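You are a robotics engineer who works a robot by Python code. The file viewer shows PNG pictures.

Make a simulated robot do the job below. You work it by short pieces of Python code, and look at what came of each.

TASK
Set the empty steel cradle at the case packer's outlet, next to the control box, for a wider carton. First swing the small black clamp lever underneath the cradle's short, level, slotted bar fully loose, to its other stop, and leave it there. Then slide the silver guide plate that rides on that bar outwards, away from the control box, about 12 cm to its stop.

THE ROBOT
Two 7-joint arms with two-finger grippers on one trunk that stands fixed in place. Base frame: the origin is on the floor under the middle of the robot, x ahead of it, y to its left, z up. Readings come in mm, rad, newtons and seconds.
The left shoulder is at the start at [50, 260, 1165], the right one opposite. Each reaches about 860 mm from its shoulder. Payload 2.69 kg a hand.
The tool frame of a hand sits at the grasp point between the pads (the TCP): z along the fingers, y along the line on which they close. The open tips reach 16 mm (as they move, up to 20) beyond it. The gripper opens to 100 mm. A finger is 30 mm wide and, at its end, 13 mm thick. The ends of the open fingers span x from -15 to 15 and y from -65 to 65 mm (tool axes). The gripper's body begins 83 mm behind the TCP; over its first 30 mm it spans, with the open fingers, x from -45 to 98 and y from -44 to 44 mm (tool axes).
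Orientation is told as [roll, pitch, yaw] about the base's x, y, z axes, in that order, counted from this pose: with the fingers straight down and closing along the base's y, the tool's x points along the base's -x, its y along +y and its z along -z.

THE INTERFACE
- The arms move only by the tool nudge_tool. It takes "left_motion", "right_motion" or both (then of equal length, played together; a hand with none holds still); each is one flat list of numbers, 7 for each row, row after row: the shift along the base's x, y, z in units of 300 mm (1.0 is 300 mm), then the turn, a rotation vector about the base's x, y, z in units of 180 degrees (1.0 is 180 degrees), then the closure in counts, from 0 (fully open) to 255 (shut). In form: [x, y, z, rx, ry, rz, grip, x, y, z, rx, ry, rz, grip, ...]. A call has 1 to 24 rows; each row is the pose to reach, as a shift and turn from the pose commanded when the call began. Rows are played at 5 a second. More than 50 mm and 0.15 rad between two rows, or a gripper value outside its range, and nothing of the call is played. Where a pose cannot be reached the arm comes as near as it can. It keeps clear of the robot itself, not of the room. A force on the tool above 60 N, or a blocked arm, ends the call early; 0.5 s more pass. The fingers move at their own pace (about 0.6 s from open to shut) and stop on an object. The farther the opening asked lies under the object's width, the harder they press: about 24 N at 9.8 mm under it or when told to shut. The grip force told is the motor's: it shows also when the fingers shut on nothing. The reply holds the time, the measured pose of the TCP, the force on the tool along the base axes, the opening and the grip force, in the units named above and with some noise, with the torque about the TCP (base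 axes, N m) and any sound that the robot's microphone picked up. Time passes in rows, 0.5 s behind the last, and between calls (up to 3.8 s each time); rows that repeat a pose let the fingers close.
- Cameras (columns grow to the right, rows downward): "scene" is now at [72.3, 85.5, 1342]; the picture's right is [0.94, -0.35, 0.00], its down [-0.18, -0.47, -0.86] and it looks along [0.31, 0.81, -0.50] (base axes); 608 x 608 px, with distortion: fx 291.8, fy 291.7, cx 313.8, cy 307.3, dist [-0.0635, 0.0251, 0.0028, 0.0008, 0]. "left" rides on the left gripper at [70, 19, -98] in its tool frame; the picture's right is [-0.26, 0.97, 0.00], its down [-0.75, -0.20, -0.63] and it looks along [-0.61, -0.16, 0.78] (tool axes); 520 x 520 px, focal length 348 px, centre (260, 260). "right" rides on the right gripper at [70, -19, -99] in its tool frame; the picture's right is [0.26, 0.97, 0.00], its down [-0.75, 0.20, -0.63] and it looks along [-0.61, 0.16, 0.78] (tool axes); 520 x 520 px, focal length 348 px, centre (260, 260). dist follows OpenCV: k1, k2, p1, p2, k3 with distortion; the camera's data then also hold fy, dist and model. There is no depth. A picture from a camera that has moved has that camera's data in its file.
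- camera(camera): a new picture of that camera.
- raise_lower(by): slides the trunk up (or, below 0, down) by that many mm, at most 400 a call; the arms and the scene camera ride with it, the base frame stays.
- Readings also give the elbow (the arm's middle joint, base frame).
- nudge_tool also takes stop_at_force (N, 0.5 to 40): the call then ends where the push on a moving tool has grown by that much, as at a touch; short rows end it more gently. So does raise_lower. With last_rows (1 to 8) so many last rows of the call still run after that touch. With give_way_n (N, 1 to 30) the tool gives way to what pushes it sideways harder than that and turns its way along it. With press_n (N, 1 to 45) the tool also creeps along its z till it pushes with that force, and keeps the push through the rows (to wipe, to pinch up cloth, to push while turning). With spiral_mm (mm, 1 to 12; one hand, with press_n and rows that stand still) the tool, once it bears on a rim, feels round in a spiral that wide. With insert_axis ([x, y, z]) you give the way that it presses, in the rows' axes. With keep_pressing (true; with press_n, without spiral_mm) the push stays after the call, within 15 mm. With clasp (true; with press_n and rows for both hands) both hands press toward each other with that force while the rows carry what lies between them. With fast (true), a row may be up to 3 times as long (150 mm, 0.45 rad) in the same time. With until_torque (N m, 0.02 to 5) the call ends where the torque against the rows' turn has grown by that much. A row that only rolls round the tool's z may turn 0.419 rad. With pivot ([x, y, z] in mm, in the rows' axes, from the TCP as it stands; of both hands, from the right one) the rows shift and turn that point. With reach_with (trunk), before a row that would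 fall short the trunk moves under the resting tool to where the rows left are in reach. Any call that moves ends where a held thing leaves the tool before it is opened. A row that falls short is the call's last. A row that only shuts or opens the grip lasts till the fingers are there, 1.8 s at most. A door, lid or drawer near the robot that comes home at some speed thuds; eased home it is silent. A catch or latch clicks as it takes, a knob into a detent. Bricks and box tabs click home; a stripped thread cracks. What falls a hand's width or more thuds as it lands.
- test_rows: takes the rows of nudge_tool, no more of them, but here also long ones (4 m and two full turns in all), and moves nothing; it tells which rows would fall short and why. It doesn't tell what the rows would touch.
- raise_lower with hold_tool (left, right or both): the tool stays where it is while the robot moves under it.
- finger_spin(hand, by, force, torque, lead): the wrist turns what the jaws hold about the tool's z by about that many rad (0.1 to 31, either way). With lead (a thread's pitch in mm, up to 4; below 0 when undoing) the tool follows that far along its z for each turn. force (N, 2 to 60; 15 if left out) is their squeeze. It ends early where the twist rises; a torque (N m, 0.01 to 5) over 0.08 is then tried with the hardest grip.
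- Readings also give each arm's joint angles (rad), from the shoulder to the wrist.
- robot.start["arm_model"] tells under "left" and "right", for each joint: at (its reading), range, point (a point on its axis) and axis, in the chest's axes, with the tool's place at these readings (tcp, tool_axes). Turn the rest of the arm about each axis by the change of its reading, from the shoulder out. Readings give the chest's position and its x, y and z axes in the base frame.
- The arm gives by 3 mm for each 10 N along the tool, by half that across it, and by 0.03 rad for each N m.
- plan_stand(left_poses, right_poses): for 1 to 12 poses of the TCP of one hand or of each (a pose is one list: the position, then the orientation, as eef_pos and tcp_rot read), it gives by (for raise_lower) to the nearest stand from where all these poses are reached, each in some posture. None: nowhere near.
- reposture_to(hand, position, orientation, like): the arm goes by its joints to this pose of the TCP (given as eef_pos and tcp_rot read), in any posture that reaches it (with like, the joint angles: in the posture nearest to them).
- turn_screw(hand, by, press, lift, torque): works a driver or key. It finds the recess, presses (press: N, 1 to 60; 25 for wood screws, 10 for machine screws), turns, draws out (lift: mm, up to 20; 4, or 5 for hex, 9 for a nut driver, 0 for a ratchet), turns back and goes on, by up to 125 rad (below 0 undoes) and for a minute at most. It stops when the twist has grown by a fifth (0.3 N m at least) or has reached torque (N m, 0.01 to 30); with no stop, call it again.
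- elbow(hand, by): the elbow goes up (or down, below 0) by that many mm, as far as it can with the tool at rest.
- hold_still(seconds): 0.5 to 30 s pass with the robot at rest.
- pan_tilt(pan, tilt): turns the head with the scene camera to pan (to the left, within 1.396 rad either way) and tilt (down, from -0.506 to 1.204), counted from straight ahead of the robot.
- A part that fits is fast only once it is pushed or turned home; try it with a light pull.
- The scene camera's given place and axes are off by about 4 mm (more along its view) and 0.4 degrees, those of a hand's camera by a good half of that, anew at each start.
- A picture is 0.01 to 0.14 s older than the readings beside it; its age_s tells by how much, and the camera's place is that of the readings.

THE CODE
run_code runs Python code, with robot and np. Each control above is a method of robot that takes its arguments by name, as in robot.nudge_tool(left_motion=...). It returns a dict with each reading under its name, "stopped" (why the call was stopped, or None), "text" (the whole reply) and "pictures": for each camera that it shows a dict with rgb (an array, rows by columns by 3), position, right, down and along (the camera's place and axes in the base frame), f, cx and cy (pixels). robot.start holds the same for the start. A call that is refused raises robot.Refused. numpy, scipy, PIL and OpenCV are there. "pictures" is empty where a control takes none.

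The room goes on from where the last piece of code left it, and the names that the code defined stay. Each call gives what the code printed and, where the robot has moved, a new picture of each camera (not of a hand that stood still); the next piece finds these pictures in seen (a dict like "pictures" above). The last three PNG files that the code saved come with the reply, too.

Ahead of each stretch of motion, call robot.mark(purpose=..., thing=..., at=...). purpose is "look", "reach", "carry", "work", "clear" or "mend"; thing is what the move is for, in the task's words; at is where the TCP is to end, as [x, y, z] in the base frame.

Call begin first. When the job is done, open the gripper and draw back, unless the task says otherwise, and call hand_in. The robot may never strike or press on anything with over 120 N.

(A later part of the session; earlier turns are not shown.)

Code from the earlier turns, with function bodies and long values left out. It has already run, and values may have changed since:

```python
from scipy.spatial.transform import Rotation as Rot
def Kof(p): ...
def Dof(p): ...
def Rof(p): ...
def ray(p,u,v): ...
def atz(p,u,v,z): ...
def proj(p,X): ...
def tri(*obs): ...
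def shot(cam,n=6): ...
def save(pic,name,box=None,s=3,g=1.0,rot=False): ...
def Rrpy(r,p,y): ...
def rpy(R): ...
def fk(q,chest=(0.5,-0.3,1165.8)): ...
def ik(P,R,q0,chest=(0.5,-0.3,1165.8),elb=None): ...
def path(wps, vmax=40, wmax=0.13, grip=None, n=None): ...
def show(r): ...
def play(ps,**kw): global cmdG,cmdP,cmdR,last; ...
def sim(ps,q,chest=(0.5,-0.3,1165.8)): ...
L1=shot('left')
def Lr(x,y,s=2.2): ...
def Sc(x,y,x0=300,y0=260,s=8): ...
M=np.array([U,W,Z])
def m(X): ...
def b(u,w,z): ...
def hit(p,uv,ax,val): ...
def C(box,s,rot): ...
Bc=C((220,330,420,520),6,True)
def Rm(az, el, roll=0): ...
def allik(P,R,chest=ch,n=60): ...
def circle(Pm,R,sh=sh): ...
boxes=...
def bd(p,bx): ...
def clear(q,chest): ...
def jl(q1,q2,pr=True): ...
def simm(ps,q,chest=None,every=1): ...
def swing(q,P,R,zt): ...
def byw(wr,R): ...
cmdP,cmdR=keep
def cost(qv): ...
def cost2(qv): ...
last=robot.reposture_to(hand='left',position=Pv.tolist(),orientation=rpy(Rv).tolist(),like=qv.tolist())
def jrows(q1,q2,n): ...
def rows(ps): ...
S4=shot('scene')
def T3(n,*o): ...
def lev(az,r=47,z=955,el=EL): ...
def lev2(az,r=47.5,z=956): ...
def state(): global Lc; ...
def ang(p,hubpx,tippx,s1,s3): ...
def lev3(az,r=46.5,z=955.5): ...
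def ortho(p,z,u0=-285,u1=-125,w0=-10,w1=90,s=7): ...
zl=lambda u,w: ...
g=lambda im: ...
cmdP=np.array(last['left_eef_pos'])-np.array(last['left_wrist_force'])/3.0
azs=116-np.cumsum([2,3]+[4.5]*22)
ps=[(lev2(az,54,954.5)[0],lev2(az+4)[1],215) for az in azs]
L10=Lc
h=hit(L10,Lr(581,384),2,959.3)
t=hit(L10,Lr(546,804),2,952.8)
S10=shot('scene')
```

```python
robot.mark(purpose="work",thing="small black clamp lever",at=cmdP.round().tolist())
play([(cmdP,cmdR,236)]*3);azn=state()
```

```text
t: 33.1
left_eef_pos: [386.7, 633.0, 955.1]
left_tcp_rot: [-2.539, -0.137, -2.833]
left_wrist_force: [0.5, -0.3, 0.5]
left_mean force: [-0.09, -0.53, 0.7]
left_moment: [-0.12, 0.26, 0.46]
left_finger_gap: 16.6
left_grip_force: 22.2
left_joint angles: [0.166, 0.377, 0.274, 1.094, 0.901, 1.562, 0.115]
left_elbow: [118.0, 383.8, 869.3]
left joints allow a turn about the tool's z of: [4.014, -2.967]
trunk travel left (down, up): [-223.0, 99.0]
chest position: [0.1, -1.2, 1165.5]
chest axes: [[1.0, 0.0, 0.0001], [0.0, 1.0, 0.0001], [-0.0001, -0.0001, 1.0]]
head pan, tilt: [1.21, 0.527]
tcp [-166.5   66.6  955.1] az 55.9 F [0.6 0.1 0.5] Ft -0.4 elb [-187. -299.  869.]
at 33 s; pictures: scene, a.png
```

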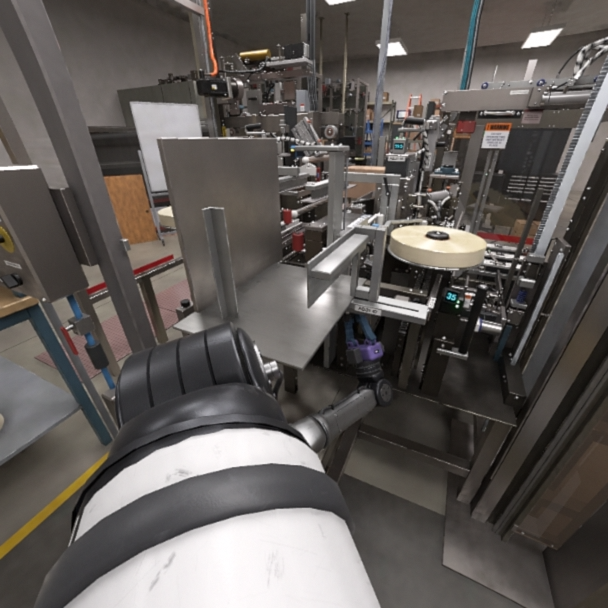

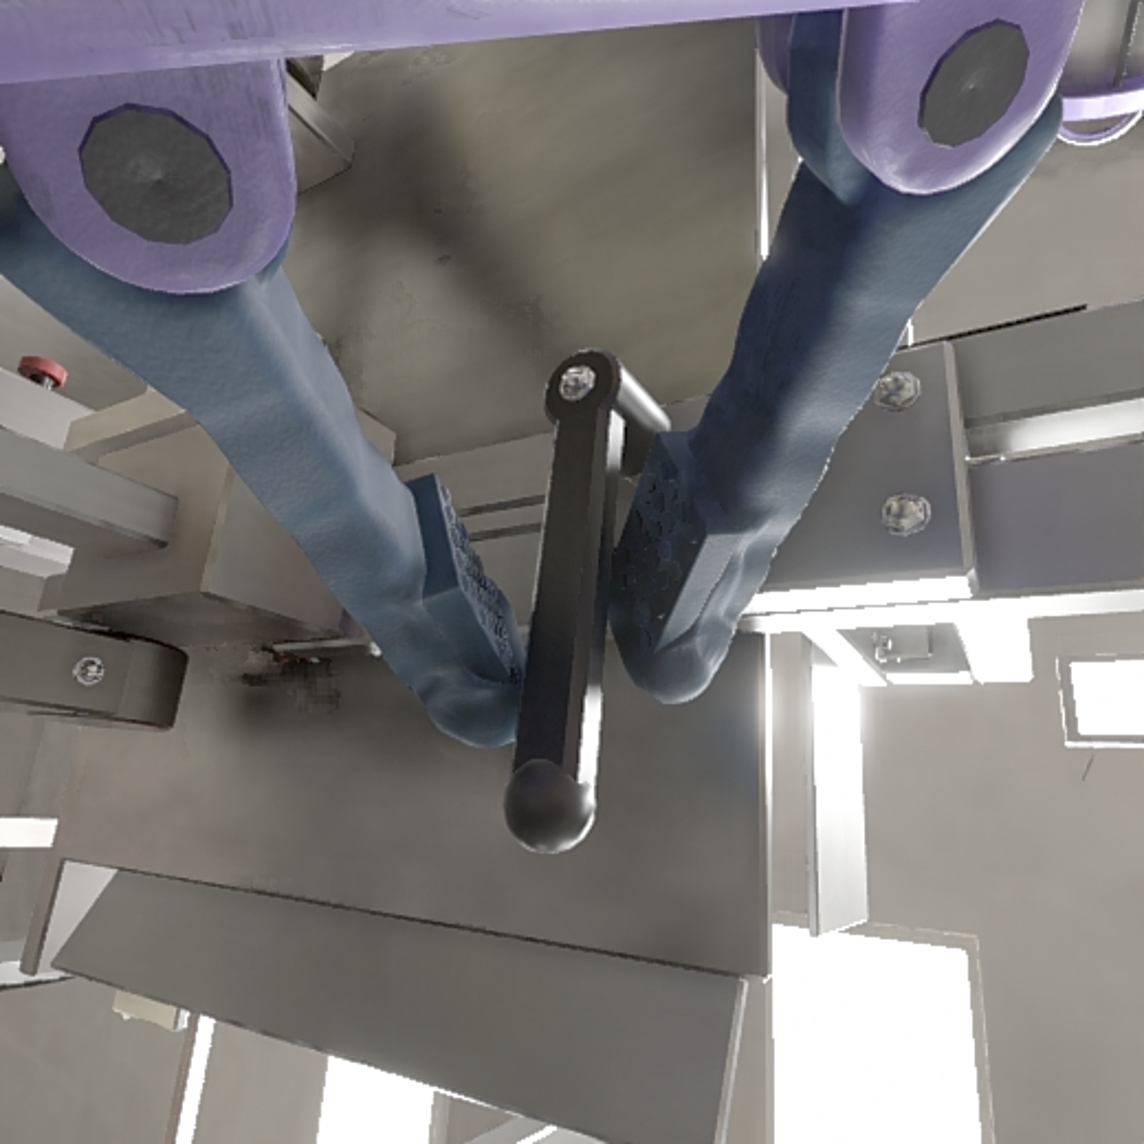

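```python
h=hit(Lc,Lr(577,382),2,959.3);t=hit(Lc,Lr(550,805),2,952.8);print(h,t,np.degrees(np.arctan2(*(t-h)[[1,0]])))
E=C((270,200,450,390),6,False)
print('S4 foot',[hit(S4,E(*xy),2,1027) for xy in[(525,592),(573,598),(588,558)]])
print('S10 foot',[hit(S10,E(*xy),2,1027) for xy in[(592,602),(642,610),(657,572)]])
for u in(-133,-136): print('L1 edges',[hit(L1,Bc(*xy),0,u) for xy in [(510,910),(362,150),(615,820),(472,140)]])
print('L10 far face',[hit(L10,Lr(*xy),1,55) for xy in[(962,630),(1032,628),(975,686),(1037,686)]])
print('S10 top',[hit(S10,E(*xy),1,22) for xy in[(637,180),(692,186),(588,212),(585,240),(510,168)]])
boxes['plate']=([-178,-200,1110],[-134,130,1192]);boxes['upr']=([-176,20,1026],[-109,56,1192]);boxes['lever']=([-182,14,946],[-158,105,995]);boxes['blk']=([-196,10,990],[-111,55,1010])
def frame(az,el,roll): return Rm(az,el,roll)
print(M@cmdR, M@Rm(140,55,-90), M@Rm(140,55,90))
```

```text
[-171.7   23.2  959.3] [-165.    98.4  952.8] 84.90863330185478
S4 foot [array([-151.4,   25.9, 1027. ]), array([-133.6,   28.5, 1027. ]), array([-136.5,   62.8, 1027. ])]
S10 foot [array([-126.3,   29.5, 1027. ]), array([-107.7,   30.9, 1027. ]), array([-109.1,   63.3, 1027. ])]
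L1 edges [array([-133. ,   20.5, 1042.5]), array([-133. ,   21.8, 1151.3]), array([-133. ,   40.2, 1056.5]), array([-133. ,   39.8, 1157.4])]
L1 edges [array([-136. ,   22.1, 1043.8]), array([-136. ,   23.5, 1153.8]), array([-136. ,   42.1, 1057.8]), array([-136. ,   41.7, 1160. ])]
L10 far face [array([-116.,   55., 1027.]), array([-103.6,   55. , 1026.9]), array([-118.2,   55. , 1089.4]), array([-103.7,   55. , 1088.7])]
S10 top [array([-124.3,   22. , 1188.5]), array([-106.3,   22. , 1188.6]), array([-139.5,   22. , 1176. ]), array([-139.7,   22. , 1166.4]), array([-167.2,   22. , 1187.7])]
[[ 0.482 -0.755 -0.444]
 [ 0.867  0.338  0.365]
 [-0.126 -0.561  0.818]] [[ 0.643 -0.628 -0.439]
 [ 0.766  0.527  0.369]
 [-0.    -0.574  0.819]] [[-0.643  0.628 -0.439]
 [-0.766 -0.527  0.369]
 [-0.     0.574  0.819]]
at 33 s; pictures: none, as the robot has not moved
```

```python
boxes['upr']=([-176,21,1026],[-109,41,1192])
def clear(q,chest,fy=32):
    P,R,pts=fk(q,chest);S=[]
    for f in np.linspace(0,1,10):
        S+=[('ua',pts[1]+f*(pts[3]-pts[1]),55),('fa',pts[3]+f*(pts[5]-pts[3]),45),('hd',pts[5]+f*100*R[:,2],48)]
    S+=[('el',pts[3],72),('cam',P+R@[75,19,-100],35)]+[('f',P+R@[0,s*fy,z],15) for s in(-1,1) for z in(5,-30,-60)]
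    o={}
    for n,p,r in S:
        for k,bx in boxes.items():
            c=round(bd(m(p),bx)-r)
            if n not in o or c<o[n][0]: o[n]=(c,k)
    return ' '.join(f'{n}:{c}{k[:3]}' for n,(c,k) in o.items() if c<70)
def smooth(ps,it=2):
    P=[cmdP]+[p[0] for p in ps];R=[cmdR]+[p[1] for p in ps]
    for _ in range(it):
        P=[P[0],P[1]]+[(P[i-1]+2*P[i]+P[i+1])/4 for i in range(2,len(P)-1)]+[P[-1]]
        R=[R[0],R[1]]+[Rot.from_matrix([R[i-1],R[i],R[i+1]]).mean([1,2,1]).as_matrix() for i in range(2,len(R)-1)]+[R[-1]]
    return [(P[i+1],R[i+1],ps[i][2]) for i in range(len(ps))]
W1=(cmdP-55*cmdR[:,2],cmdR)
W2=(b(-60,-70,935),Rm(145,42,-120))
W3=(b(-10,-75,1075),Rm(160,25,-160))
PG=(b(-45,25,1120),Rm(176,14,180));GR=(b(-119,31,1128),Rm(180,14,180));EN=(b(-20,31,1128),Rm(180,14,180))
ps=smooth(path([W1,W2,W3,PG],vmax=32,wmax=0.13));print(len(ps))
tail=[(*GR,130),(b(-70,31,1128),GR[1],255),(*EN,255)]
simm(ps+tail,last['left_joint angles'])
print(robot.test_rows(left_motion=rows(ps+tail))['text'])
```

```text
18
[-162.   63.  946.] q [0.17 0.37 0.26 1.06 0.89 1.59 0.15] elb [-183. -299.  868.] wr [-70. -12. 778.] 0.0 ua:57flo hd:48lev f:0lev
[-150.   52.  930.] q [0.18 0.34 0.24 1.03 0.88 1.64 0.17] elb [-175. -303.  865.] wr [-58. -23. 763.] 0.0 ua:61flo hd:67lev f:14lev
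[-137.   38.  919.] q [0.17 0.3  0.23 1.04 0.88 1.67 0.21] elb [-168. -312.  861.] wr [-42. -37. 754.] 0.0 ua:67flo f:26lev
[-123.   19.  917.] q [0.15 0.26 0.2  1.1  0.89 1.68 0.25] elb [-164. -326.  855.] wr [-22. -56. 755.] 0.0 f:31lev
[-108.   -1.  920.] q [0.12 0.22 0.18 1.2  0.91 1.69 0.3 ] elb [-161. -342.  850.] wr [ -1. -78. 763.] 0.0 f:37lev
[-94. -22. 925.] q [0.09 0.18 0.14 1.29 0.92 1.7  0.35] elb [-158. -358.  845.] wr [  20. -101.  773.] 0.0 f:48lev
[-79. -42. 930.] q [0.07 0.15 0.1  1.37 0.93 1.7  0.4 ] elb [-154. -372.  842.] wr [  40. -124.  785.] 0.0 f:65lev
[-66. -58. 940.] q [0.06 0.12 0.07 1.44 0.94 1.71 0.45] elb [-149. -381.  840.] wr [  60. -141.  801.] 0.0 
[-54. -68. 958.] q [0.08 0.09 0.04 1.5  0.95 1.72 0.49] elb [-138. -382.  840.] wr [  80. -148.  826.] 0.0 f:63bar
[-43. -71. 982.] q [0.12 0.08 0.02 1.56 0.96 1.73 0.52] elb [-124. -376.  842.] wr [ 101. -148.  858.] 0.0 f:44bar
[ -33.  -73. 1009.] q [0.19 0.06 0.01 1.6  0.96 1.74 0.54] elb [-105. -366.  846.] wr [ 121. -144.  895.] 0.0 f:30bar
[ -24.  -73. 1036.] q [ 0.26  0.05 -0.    1.63  0.97  1.75  0.56] elb [ -85. -354.  853.] wr [ 139. -139.  932.] 0.0 f:27bar
[ -19.  -67. 1060.] q [ 0.34  0.04 -0.    1.63  0.99  1.77  0.6 ] elb [ -66. -338.  862.] wr [ 153. -129.  967.] 0.0 f:28bar
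[ -20.  -53. 1080.] q [0.43 0.05 0.02 1.59 1.01 1.79 0.66] elb [ -49. -315.  876.] wr [ 161. -105.  997.] 0.0 hd:58bar f:29bar
[ -26.  -30. 1094.] q [0.53 0.08 0.05 1.51 1.04 1.83 0.74] elb [ -36. -289.  893.] wr [ 161.  -71. 1021.] 0.0 hd:41bar f:36bar
[ -34.   -7. 1106.] q [0.63 0.12 0.09 1.41 1.07 1.87 0.82] elb [ -26. -263.  913.] wr [ 159.  -36. 1042.] 0.0 ua:67flo hd:32bar f:46bar
[ -40.   12. 1114.] q [0.71 0.14 0.11 1.32 1.09 1.89 0.9 ] elb [ -20. -244.  931.] wr [ 156.   -8. 1058.] 0.0 ua:61flo hd:33bar f:52upr
[ -45.   25. 1120.] q [0.76 0.16 0.13 1.26 1.11 1.92 0.95] elb [ -15. -231.  945.] wr [ 153.   11. 1070.] 0.0 ua:59flo hd:37bar f:48upr
[-119.   31. 1128.] q [0.69 0.26 0.23 1.37 1.15 1.85 0.91] elb [ -54. -222.  934.] wr [  80.   31. 1078.] 0.0 ua:34flo fa:11bar hd:20bar el:63flo f:-5pla
[ -70.   31. 1128.] q [0.78 0.2  0.17 1.24 1.1  1.92 0.94] elb [ -25. -220.  951.] wr [ 129.   31. 1078.] 0.0 ua:50flo fa:47bar hd:32bar f:26upr
[ -20.   31. 1128.] q [0.88 0.15 0.13 1.08 1.06 2.   0.99] elb [   5. -217.  974.] wr [ 179.   31. 1078.] 0.0 ua:68flo hd:61bar
every row is in reach
at 33 s; pictures: scene
```

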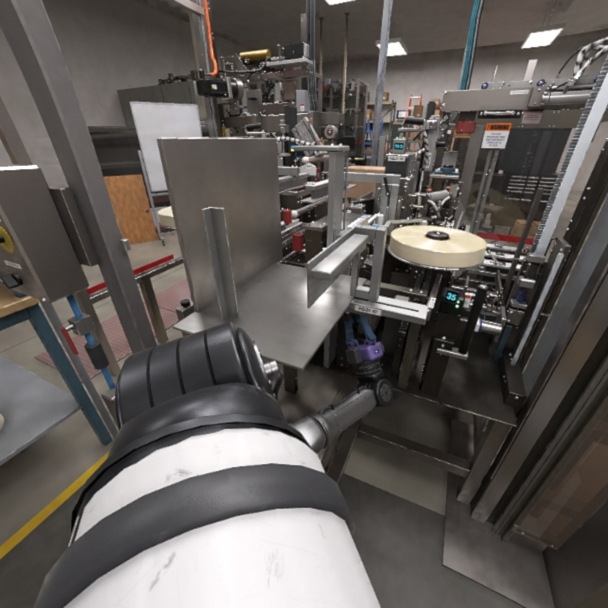

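```python
W2=(b(-50,-78,935),Rm(145,42,-120));W3=(b(0,-85,1080),Rm(160,22,-160))
PG=(b(-58,29,1130),Rm(178,9,180));GR=(b(-117,31,1138),Rm(180,9,180));EN=(b(-12,31,1138),GR[1])
ps=smooth(path([W1,W2,W3,PG],vmax=32,wmax=0.13))
ps=[(cmdP,cmdR,175)]+[(P,R,175 if i<3 else max(115,175-(i-2)*10)) for i,(P,R,g) in enumerate(ps)];print(len(ps))
tail=[(*GR,115),(*EN,255)]
simm(ps+tail,last['left_joint angles'])
tx=robot.test_rows(left_motion=rows(ps+tail))['text'];print(tx)
if tx.startswith('every'):
    robot.mark(purpose="reach",thing="silver guide plate",at=GR[0].round().tolist())
    play(ps);print(m(last['left_eef_pos']),m(last['left_elbow']))
    L12=shot('left');save(L12,'a.png',None,2.2,0.8)
```

```text
20
[-166.   67.  955.] q [0.17 0.38 0.27 1.09 0.9  1.57 0.14] elb [-187. -297.  869.] wr [-75.  -8. 787.] 0.0 ua:56flo hd:38lev f:-3lev
[-162.   63.  946.] q [0.17 0.37 0.26 1.06 0.89 1.59 0.15] elb [-184. -299.  868.] wr [-70. -12. 778.] 0.0 ua:57flo hd:48lev f:0lev
[-150.   52.  930.] q [0.18 0.34 0.24 1.03 0.88 1.64 0.17] elb [-175. -303.  865.] wr [-58. -23. 763.] 0.0 ua:61flo hd:68lev f:14lev
[-137.   37.  919.] q [0.17 0.3  0.22 1.04 0.88 1.67 0.2 ] elb [-168. -313.  860.] wr [-41. -38. 754.] 0.0 ua:67flo f:26lev
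[-121.   18.  917.] q [0.15 0.26 0.2  1.11 0.89 1.69 0.24] elb [-163. -327.  855.] wr [-20. -58. 755.] 0.0 f:32lev
[-105.   -4.  920.] q [0.12 0.22 0.17 1.2  0.9  1.69 0.29] elb [-159. -344.  849.] wr [  3. -81. 763.] 0.0 f:39lev
[-88. -26. 925.] q [0.09 0.17 0.13 1.29 0.91 1.7  0.34] elb [-156. -360.  845.] wr [  25. -105.  773.] 0.0 f:53lev
[-72. -48. 930.] q [0.07 0.13 0.09 1.37 0.92 1.71 0.39] elb [-151. -375.  841.] wr [  47. -129.  785.] 0.0 
[-57. -65. 940.] q [0.06 0.1  0.05 1.44 0.92 1.73 0.44] elb [-144. -385.  840.] wr [  68. -148.  801.] 0.0 
[-45. -75. 957.] q [0.08 0.08 0.02 1.5  0.93 1.74 0.47] elb [-133. -387.  840.] wr [  90. -157.  825.] 0.0 f:68bar
[-35. -80. 981.] q [0.13 0.05 0.01 1.56 0.94 1.75 0.49] elb [-118. -382.  842.] wr [ 111. -157.  858.] 0.0 f:52bar
[ -25.  -81. 1007.] q [ 0.19  0.04 -0.01  1.6   0.95  1.75  0.51] elb [ -99. -373.  846.] wr [ 131. -154.  896.] 0.0 f:39bar
[ -16.  -82. 1034.] q [ 0.26  0.02 -0.02  1.63  0.96  1.76  0.53] elb [ -78. -362.  852.] wr [ 149. -151.  934.] 0.0 f:37bar
[ -10.  -80. 1059.] q [ 0.34  0.   -0.02  1.65  0.98  1.78  0.56] elb [ -58. -348.  861.] wr [ 164. -144.  972.] 0.0 f:38bar
[ -11.  -69. 1080.] q [ 0.42  0.01 -0.    1.63  1.    1.8   0.6 ] elb [ -41. -328.  873.] wr [ 171. -126. 1003.] 0.0 f:43bar
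[ -19.  -49. 1095.] q [0.51 0.04 0.04 1.57 1.03 1.83 0.66] elb [ -29. -304.  889.] wr [ 170.  -95. 1029.] 0.0 hd:61bar f:42bar
[ -31.  -24. 1107.] q [0.61 0.08 0.08 1.49 1.06 1.86 0.74] elb [ -21. -277.  907.] wr [ 164.  -57. 1051.] 0.0 hd:44bar f:49bar
[ -43.   -1. 1117.] q [0.69 0.11 0.12 1.4  1.09 1.89 0.82] elb [ -15. -253.  927.] wr [ 156.  -23. 1071.] 0.0 ua:67flo hd:39bar f:49upr
[ -52.   16. 1124.] q [0.76 0.14 0.15 1.32 1.12 1.91 0.88] elb [ -11. -235.  944.] wr [ 149.    3. 1086.] 0.0 ua:62flo hd:43bar f:40upr
[ -58.   29. 1130.] q [0.82 0.16 0.17 1.26 1.14 1.93 0.94] elb [  -9. -222.  958.] wr [ 144.   22. 1098.] 0.0 ua:60flo fa:66bar hd:48bar f:36upr
[-117.   31. 1138.] q [0.75 0.24 0.24 1.38 1.17 1.86 0.89] elb [ -40. -217.  945.] wr [  85.   31. 1106.] 0.0 ua:40flo fa:25bar hd:42bar el:68flo cam:68upr f:-3pla
[ -12.   31. 1138.] q [0.95 0.1  0.18 1.06 1.05 2.01 1.  ] elb [  26. -219.  990.] wr [ 190.   31. 1106.] 0.0 
every row is in reach
t: 38.0
left_eef_pos: [437.5, 529.8, 1129.7]
left_tcp_rot: [3.134, 1.412, 2.336]
left_wrist_force: [0.0, -0.4, 0.5]
left_moment: [0.02, 0.01, 0.03]
left_finger_gap: 54.2
left_grip_force: 0.1
left_joint angles: [0.857, 0.017, 0.38, 1.258, 0.946, 1.801, 1.018]
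left_elbow: [309.9, 271.5, 965.1]
left joints allow a turn about the tool's z of: [5.061, -2.094]
trunk travel left (down, up): [-223.0, 99.0]
chest position: [-0.2, -0.2, 1166.8]
chest axes: [[1.0, 0.0, 0.0001], [0.0, 1.0, -0.0001], [-0.0001, 0.0001, 1.0]]
head pan, tilt: [1.21, 0.527]
[ -58.286   27.679 1129.7  ] [  29.356 -246.764  965.1  ]
at 38 s; pictures: scene, left, a.png
```

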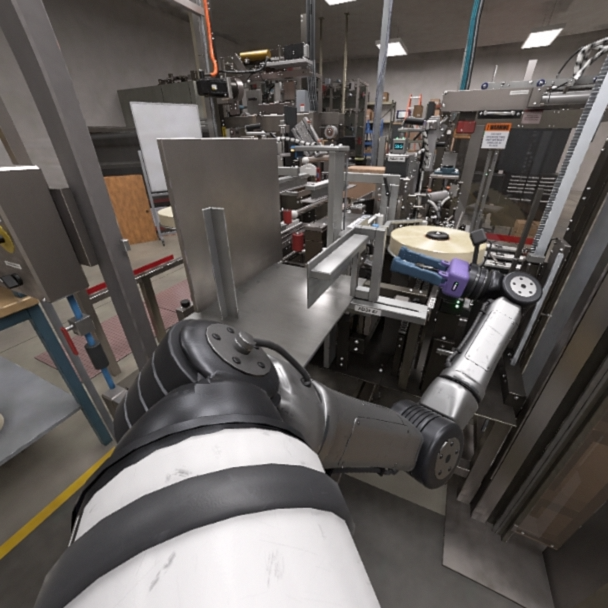

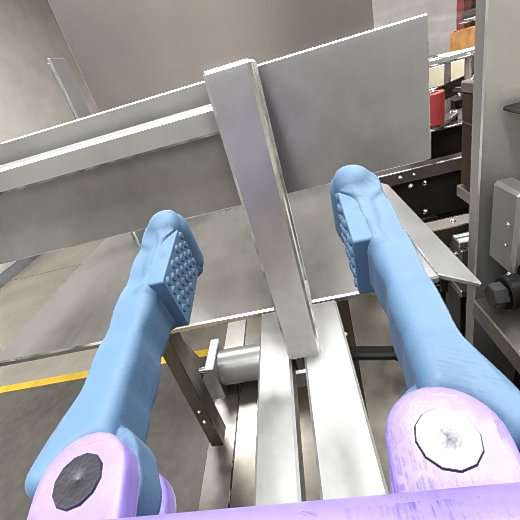

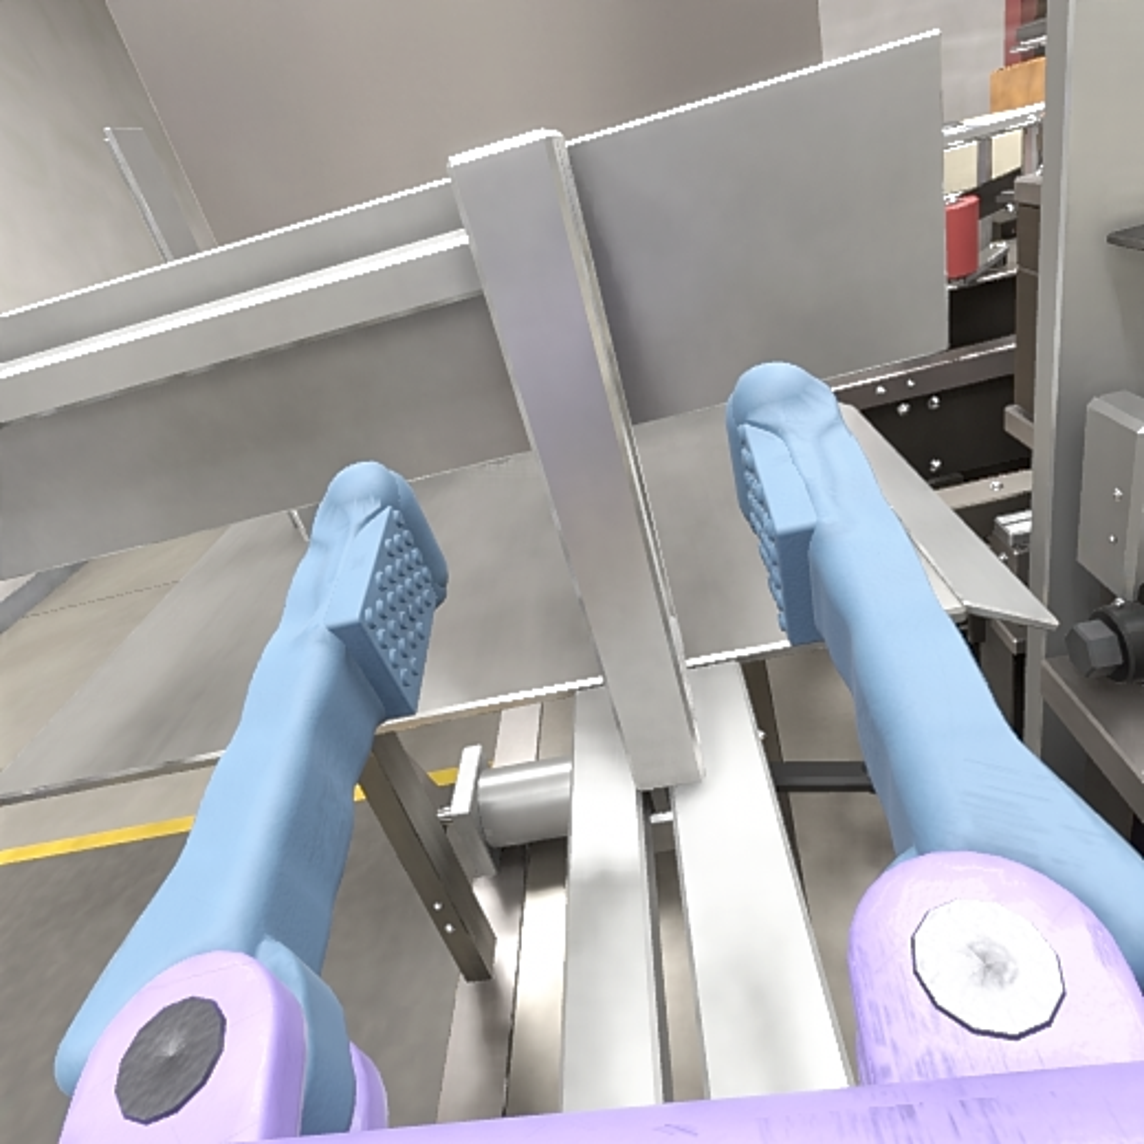

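```python
N=lambda x,y:((x+.5)/2.2-.5,(y+.5)/2.2-.5)
f=[hit(L12,N(*xy),2,1027) for xy in[(637,789),(702,781)]];print('foot',f)
tp=[hit(L12,N(*xy),0,f[0][0]) for xy in[(450,165),(560,135)]];print('top',tp)
print('rib',[hit(L12,N(*xy),0,-138) for xy in[(468,243),(483,293)]])
print('slot',[hit(L12,N(*xy),2,1027) for xy in[(657,800),(686,1095)]])
wc=np.mean([p[1] for p in f+tp]);uf=np.mean([p[0] for p in f]);print(wc,uf)
if abs(wc-31)<5 and abs(uf+109)<6:
    GR=(b(uf-8,wc,1134),Rm(180,9,180))
    ps=path([GR],vmax=20,grip=150);ps+=[(*GR,255)]
    play(ps);print(m(last['left_eef_pos']),m(last['left_elbow']))
```

```text
foot [array([-104.1,   19.6, 1027. ]), array([-102.8,   37.7, 1027. ])]
top [array([-104.1,   19.9, 1185.2]), array([-104.1,   40.2, 1184.7])]
rib [array([-138. ,   13.4, 1169.6]), array([-138. ,   13.3, 1158.4])]
slot [array([ -98.9,   24.8, 1027. ]), array([ -25.6,   24.2, 1027. ])]
29.35 -103.44999999999999
t: 40.0
left_eef_pos: [402.0, 566.7, 1135.1]
left_tcp_rot: [3.12, 1.415, 2.36]
left_wrist_force: [-4.0, -4.5, 1.3]
left_moment: [-0.01, -0.06, 0.14]
left_finger_gap: 20.1
left_grip_force: 24.3
left_joint angles: [0.81, 0.072, 0.435, 1.361, 0.976, 1.731, 0.981]
left_elbow: [299.1, 290.9, 953.9]
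left joints allow a turn about the tool's z of: [5.236, -2.094]
trunk travel left (down, up): [-223.0, 99.0]
chest position: [-0.4, -0.7, 1166.8]
chest axes: [[1.0, 0.0, 0.0004], [0.0, 1.0, 0.0005], [-0.0004, -0.0005, 1.0]]
head pan, tilt: [1.21, 0.529]
[-109.456   29.563 1135.1  ] [   8.111 -240.312  953.9  ]
at 40 s; pictures: scene, left
```

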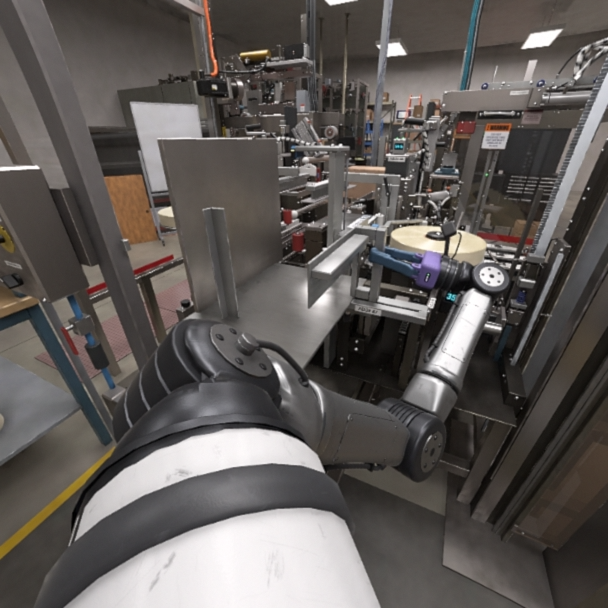

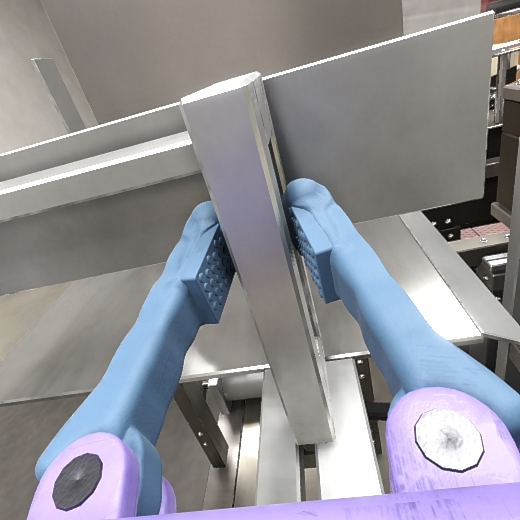

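```python
g0=m(cmdP);u0=m(last['left_eef_pos'])[0];L13=shot('left')
ds=np.cumsum([2,4]+[5]*17+[4,4,4,4,4])
ps=[(b(g0[0]+s,g0[1]-min(1.8,s*0.4)-s*0.006,g0[2]),cmdR,255) for s in ds]
tx=robot.test_rows(left_motion=rows(ps))['text'];print(tx)
robot.mark(purpose="work",thing="silver guide plate",at=b(g0[0]+97,g0[1]-2,g0[2]).round().tolist())
if tx.startswith('every'):
    play(ps,stop_at_force=13);P=m(last['left_eef_pos']);print(P,'moved',P[0]-u0,'F',M@np.array(last['left_wrist_force']),m(last['left_elbow']))
    L14=shot('left');S14=shot('scene');save(S14,'b.png',(300,200,480,390),6,0.8)
```

```text
every row is in reach
t: 45.2
left_eef_pos: [467.6, 499.1, 1135.9]
left_tcp_rot: [3.132, 1.415, 2.366]
left_wrist_force: [-3.7, 6.2, 1.0]
left_moment: [-0.01, 0.02, 0.02]
left_finger_gap: 20.1
left_grip_force: 23.6
left_joint angles: [0.988, -0.073, 0.485, 1.082, 0.792, 1.864, 1.108]
left_elbow: [332.5, 244.9, 1000.3]
left joints allow a turn about the tool's z of: [5.061, -1.92]
trunk travel left (down, up): [-223.0, 99.0]
chest position: [-0.6, 0.3, 1166.4]
chest axes: [[1.0, 0.0, 0.0006], [0.0, 1.0, -0.0007], [-0.0006, 0.0007, 1.0]]
head pan, tilt: [1.21, 0.529]
stopped in row 24 (left hand): the force on the tool changed by as much as was asked; the commanded pose now lies on the row's line, as far along as the tool got
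[ -15.308   26.505 1135.9  ] moved 94.14759674524377 F [-6.968  1.89   1.   ] [  64.091 -250.2   1000.3  ]
at 45 s; pictures: scene, left, b.png
```

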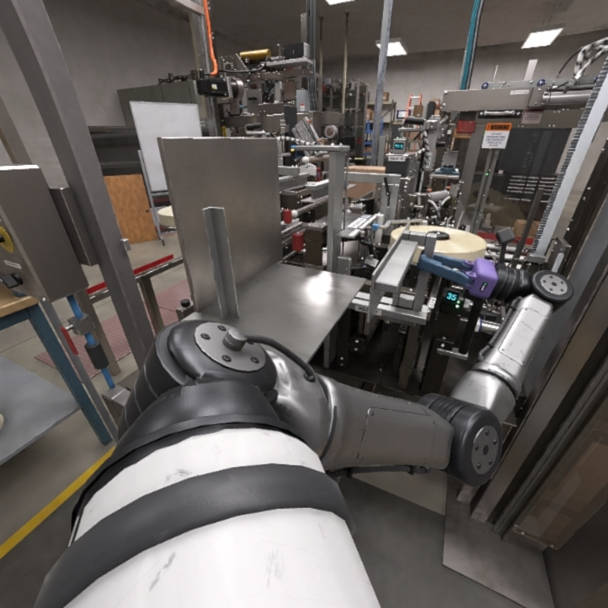

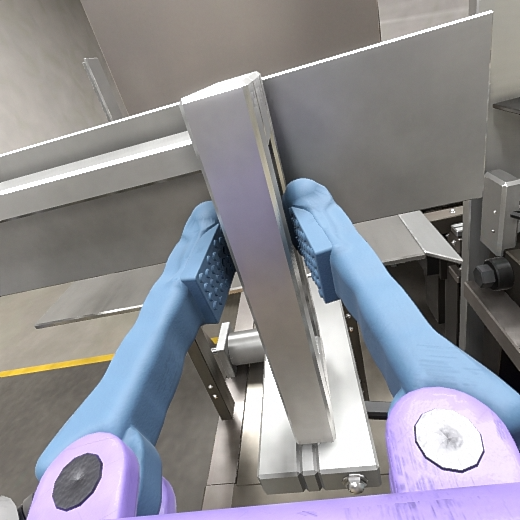

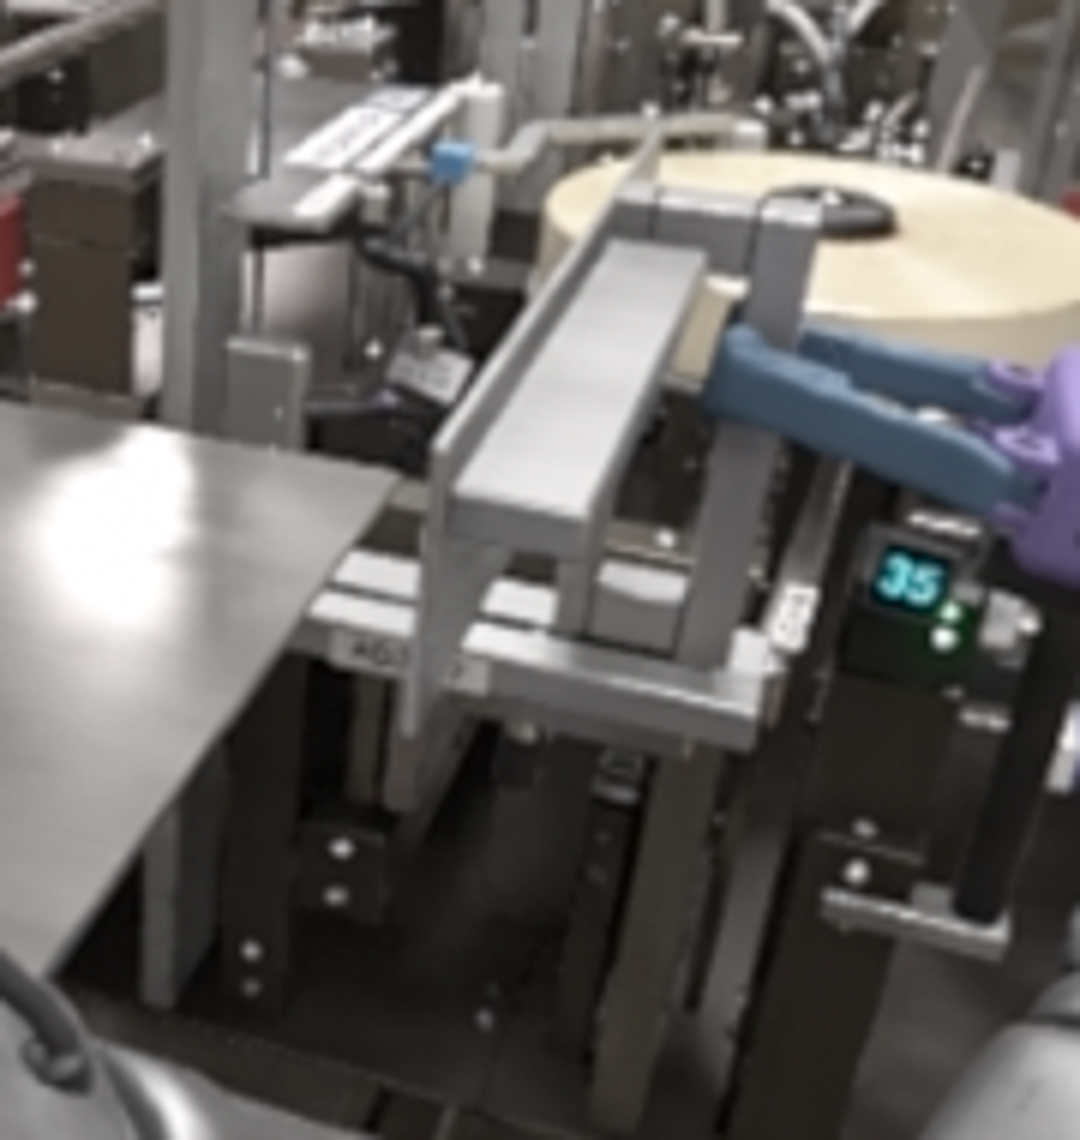

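```python
cmdP=np.array(last['left_eef_pos'])-np.array(last['left_wrist_force'])/3.3
c0=m(cmdP)
R1=(b(c0[0]+40,c0[1],c0[2]-6),cmdR);R2=(b(85,10,1095),Rm(170,12,180))
ps=[(cmdP,cmdR,130)]+[(P,R,max(0,100-35*i)) for i,(P,R,g) in enumerate(smooth(path([R1,R2],vmax=28),1))]
for k_ in('plate','upr','lever','blk'): boxes[k_]=tuple(list(np.array(x)+[95,0,0]) for x in boxes[k_])
simm(ps,last['left_joint angles'])
tx=robot.test_rows(left_motion=rows(ps))['text'];print(tx)
if tx.startswith('every'):
    robot.mark(purpose="clear",thing="silver guide plate",at=R2[0].round().tolist())
    play(ps)
    L15=shot('left');S15=shot('scene');save(L15,'a.png',None,2.2,0.6);save(S15,'b.png',(300,200,480,390),6,0.7)
    print('expected tip px',(proj(L15,b(-165+96,98,953))+.5)*2.2)
```

```text
[ -13.   26. 1136.] q [ 0.99 -0.08  0.48  1.08  0.79  1.86  1.11] elb [  67. -251.  999.] wr [ 189.   26. 1104.] 0.0 hd:57upr f:2upr
[  -4.   26. 1134.] q [ 1.   -0.08  0.48  1.05  0.79  1.89  1.12] elb [  69. -250. 1003.] wr [ 198.   26. 1102.] 0.0 hd:66upr f:3upr
[  16.   25. 1130.] q [ 1.03 -0.09  0.47  0.97  0.79  1.93  1.15] elb [  75. -250. 1011.] wr [ 218.   24. 1098.] 0.0 f:15upr
[  38.   22. 1121.] q [ 1.03 -0.11  0.46  0.91  0.79  1.96  1.19] elb [  81. -255. 1014.] wr [ 240.   13. 1087.] 0.0 f:36upr
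[  60.   17. 1110.] q [ 1.02 -0.15  0.44  0.89  0.79  1.96  1.22] elb [  86. -265. 1011.] wr [ 261.   -3. 1072.] 0.0 f:58upr
[  75.   13. 1101.] q [ 1.01 -0.17  0.43  0.87  0.8   1.95  1.24] elb [  90. -273. 1007.] wr [ 274.  -16. 1060.] 0.0 
[  85.   10. 1095.] q [ 1.   -0.19  0.42  0.86  0.8   1.95  1.26] elb [  92. -278. 1005.] wr [ 282.  -25. 1052.] 0.0 
every row is in reach
t: 48.1
left_eef_pos: [528.5, 417.7, 1093.2]
left_tcp_rot: [-3.113, 1.363, 2.227]
left_wrist_force: [-0.7, 0.6, 0.2]
left_moment: [-0.01, -0.01, -0.02]
left_finger_gap: 99.7
left_grip_force: 0.1
left_joint angles: [0.993, -0.188, 0.414, 0.867, 0.799, 1.948, 1.25]
left_elbow: [332.7, 207.7, 1003.5]
left joints allow a turn about the tool's z of: [4.538, -1.745]
trunk travel left (down, up): [-223.0, 99.0]
chest position: [-0.1, -0.3, 1166.4]
chest axes: [[1.0, 0.0, 0.0], [0.0, 1.0, 0.0], [0.0, 0.0, 1.0]]
head pan, tilt: [1.21, 0.527]
expected tip px [[817.816 635.243]]
at 48 s; pictures: scene, left, a.png, b.png
```

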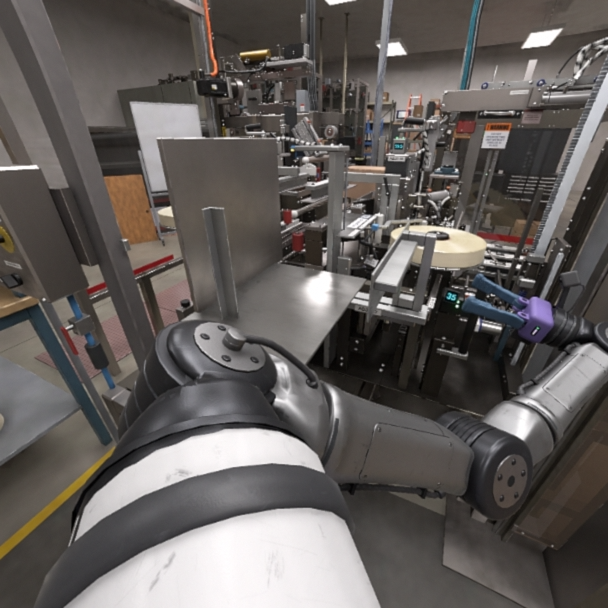

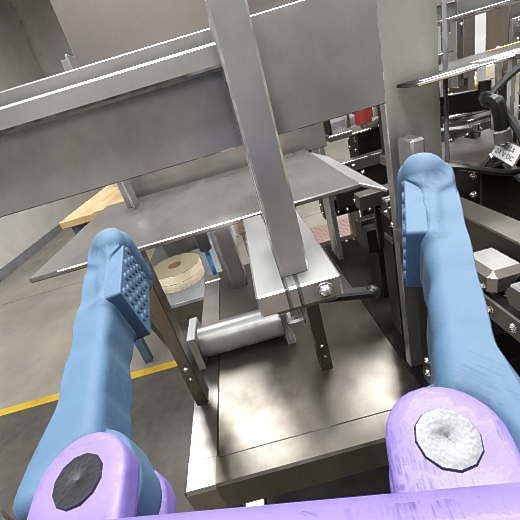

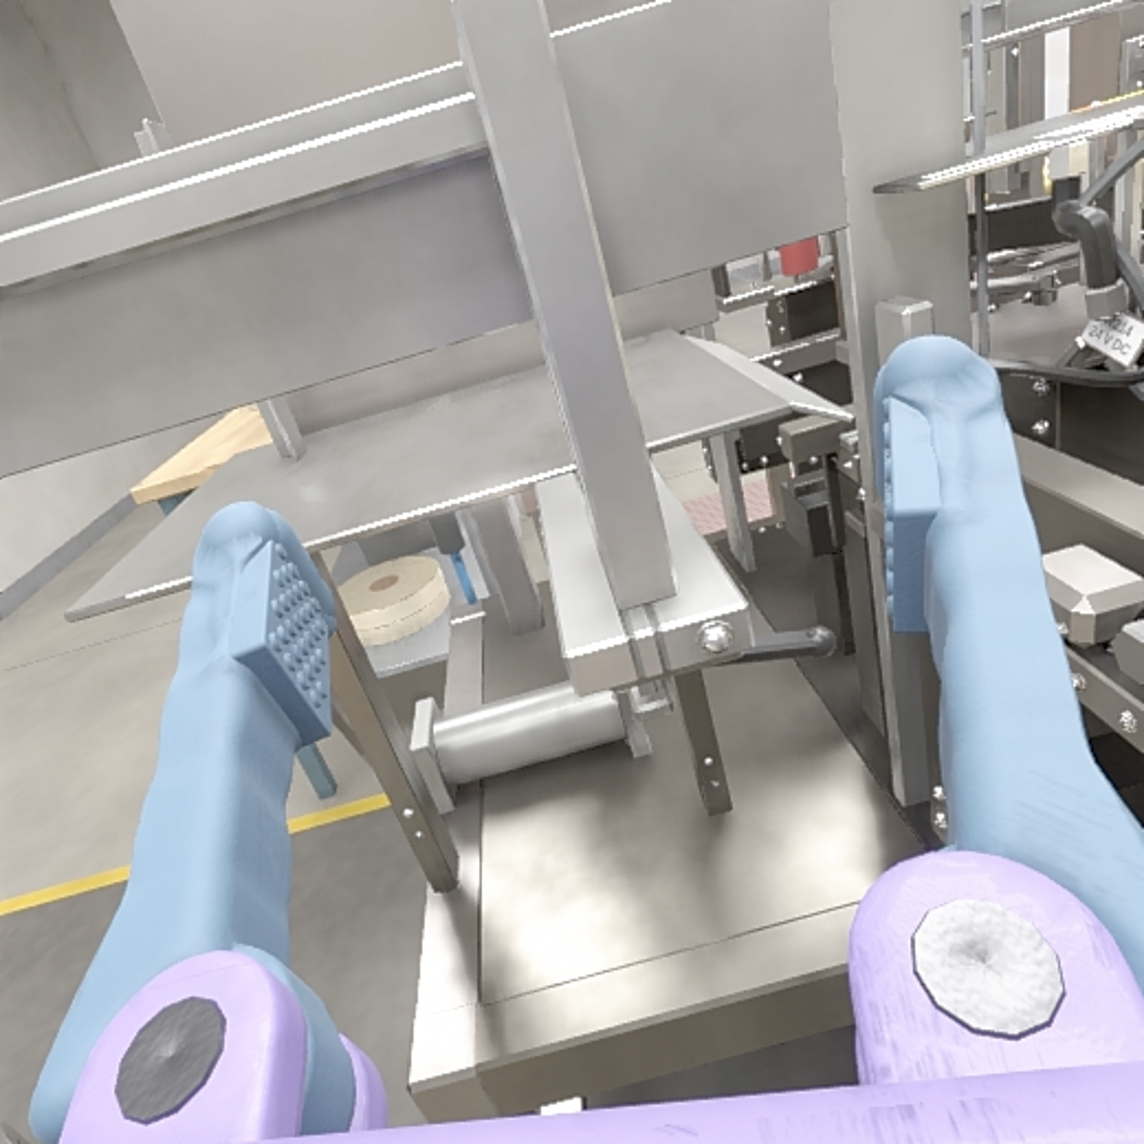

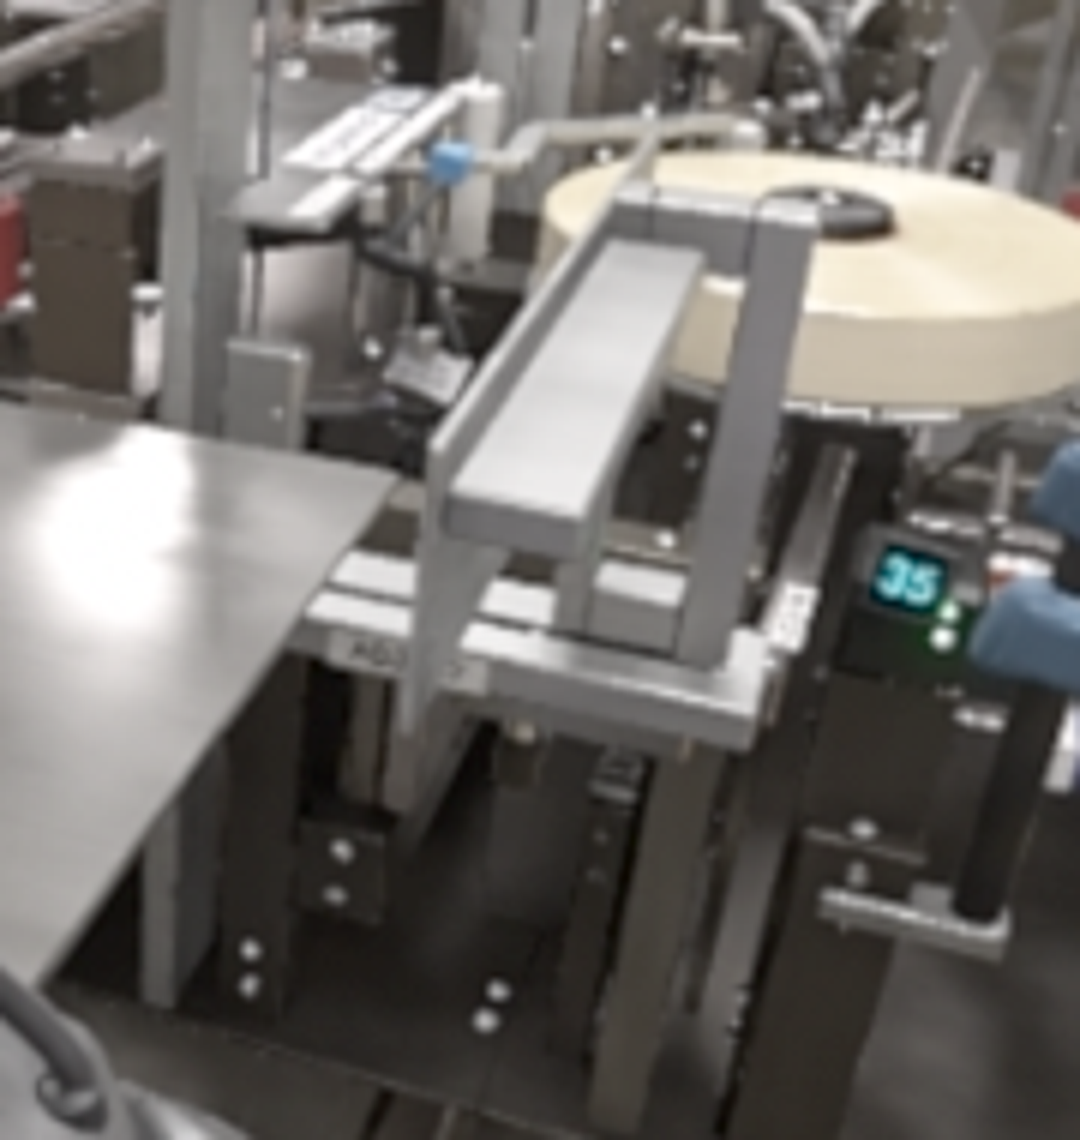

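```python
print('tip',hit(L15,N(820,641),2,952.8))
print('foot',[hit(L15,N(*xy),2,1027) for xy in[(618,609),(675,596)]],'bar end',[hit(L15,N(*xy),2,1027) for xy in[(567,657),(747,606)]])
E2=C((300,200,480,390),6,False)
print('top start',hit(S4,E(615,178),1,22),'top at stop',hit(S14,E2(818,226),1,22),'top end',hit(S15,E2(815,226),1,22))
print('foot start',hit(S4,E(573,598),1,22),'foot end',hit(S15,E2(722,668),1,22))
```

```text
tip [-64.5  97.2 952.8]
foot [array([  -6.2,   17.5, 1027. ]), array([  -4. ,   35.1, 1027. ])] bar end [array([  12.2,   -0.8, 1027. ]), array([  13.1,   52.1, 1027. ])]
top start [-131.8   22.  1187.6] top at stop [ -13.    22.  1187.5] top end [ -13.1   22.  1187.4]
foot start [-132.2   22.  1030.5] foot end [ -13.7   22.  1029.2]
at 48 s; pictures: none, as the robot has not moved
```

Request:
hand_in()

```text
Handed in.
```

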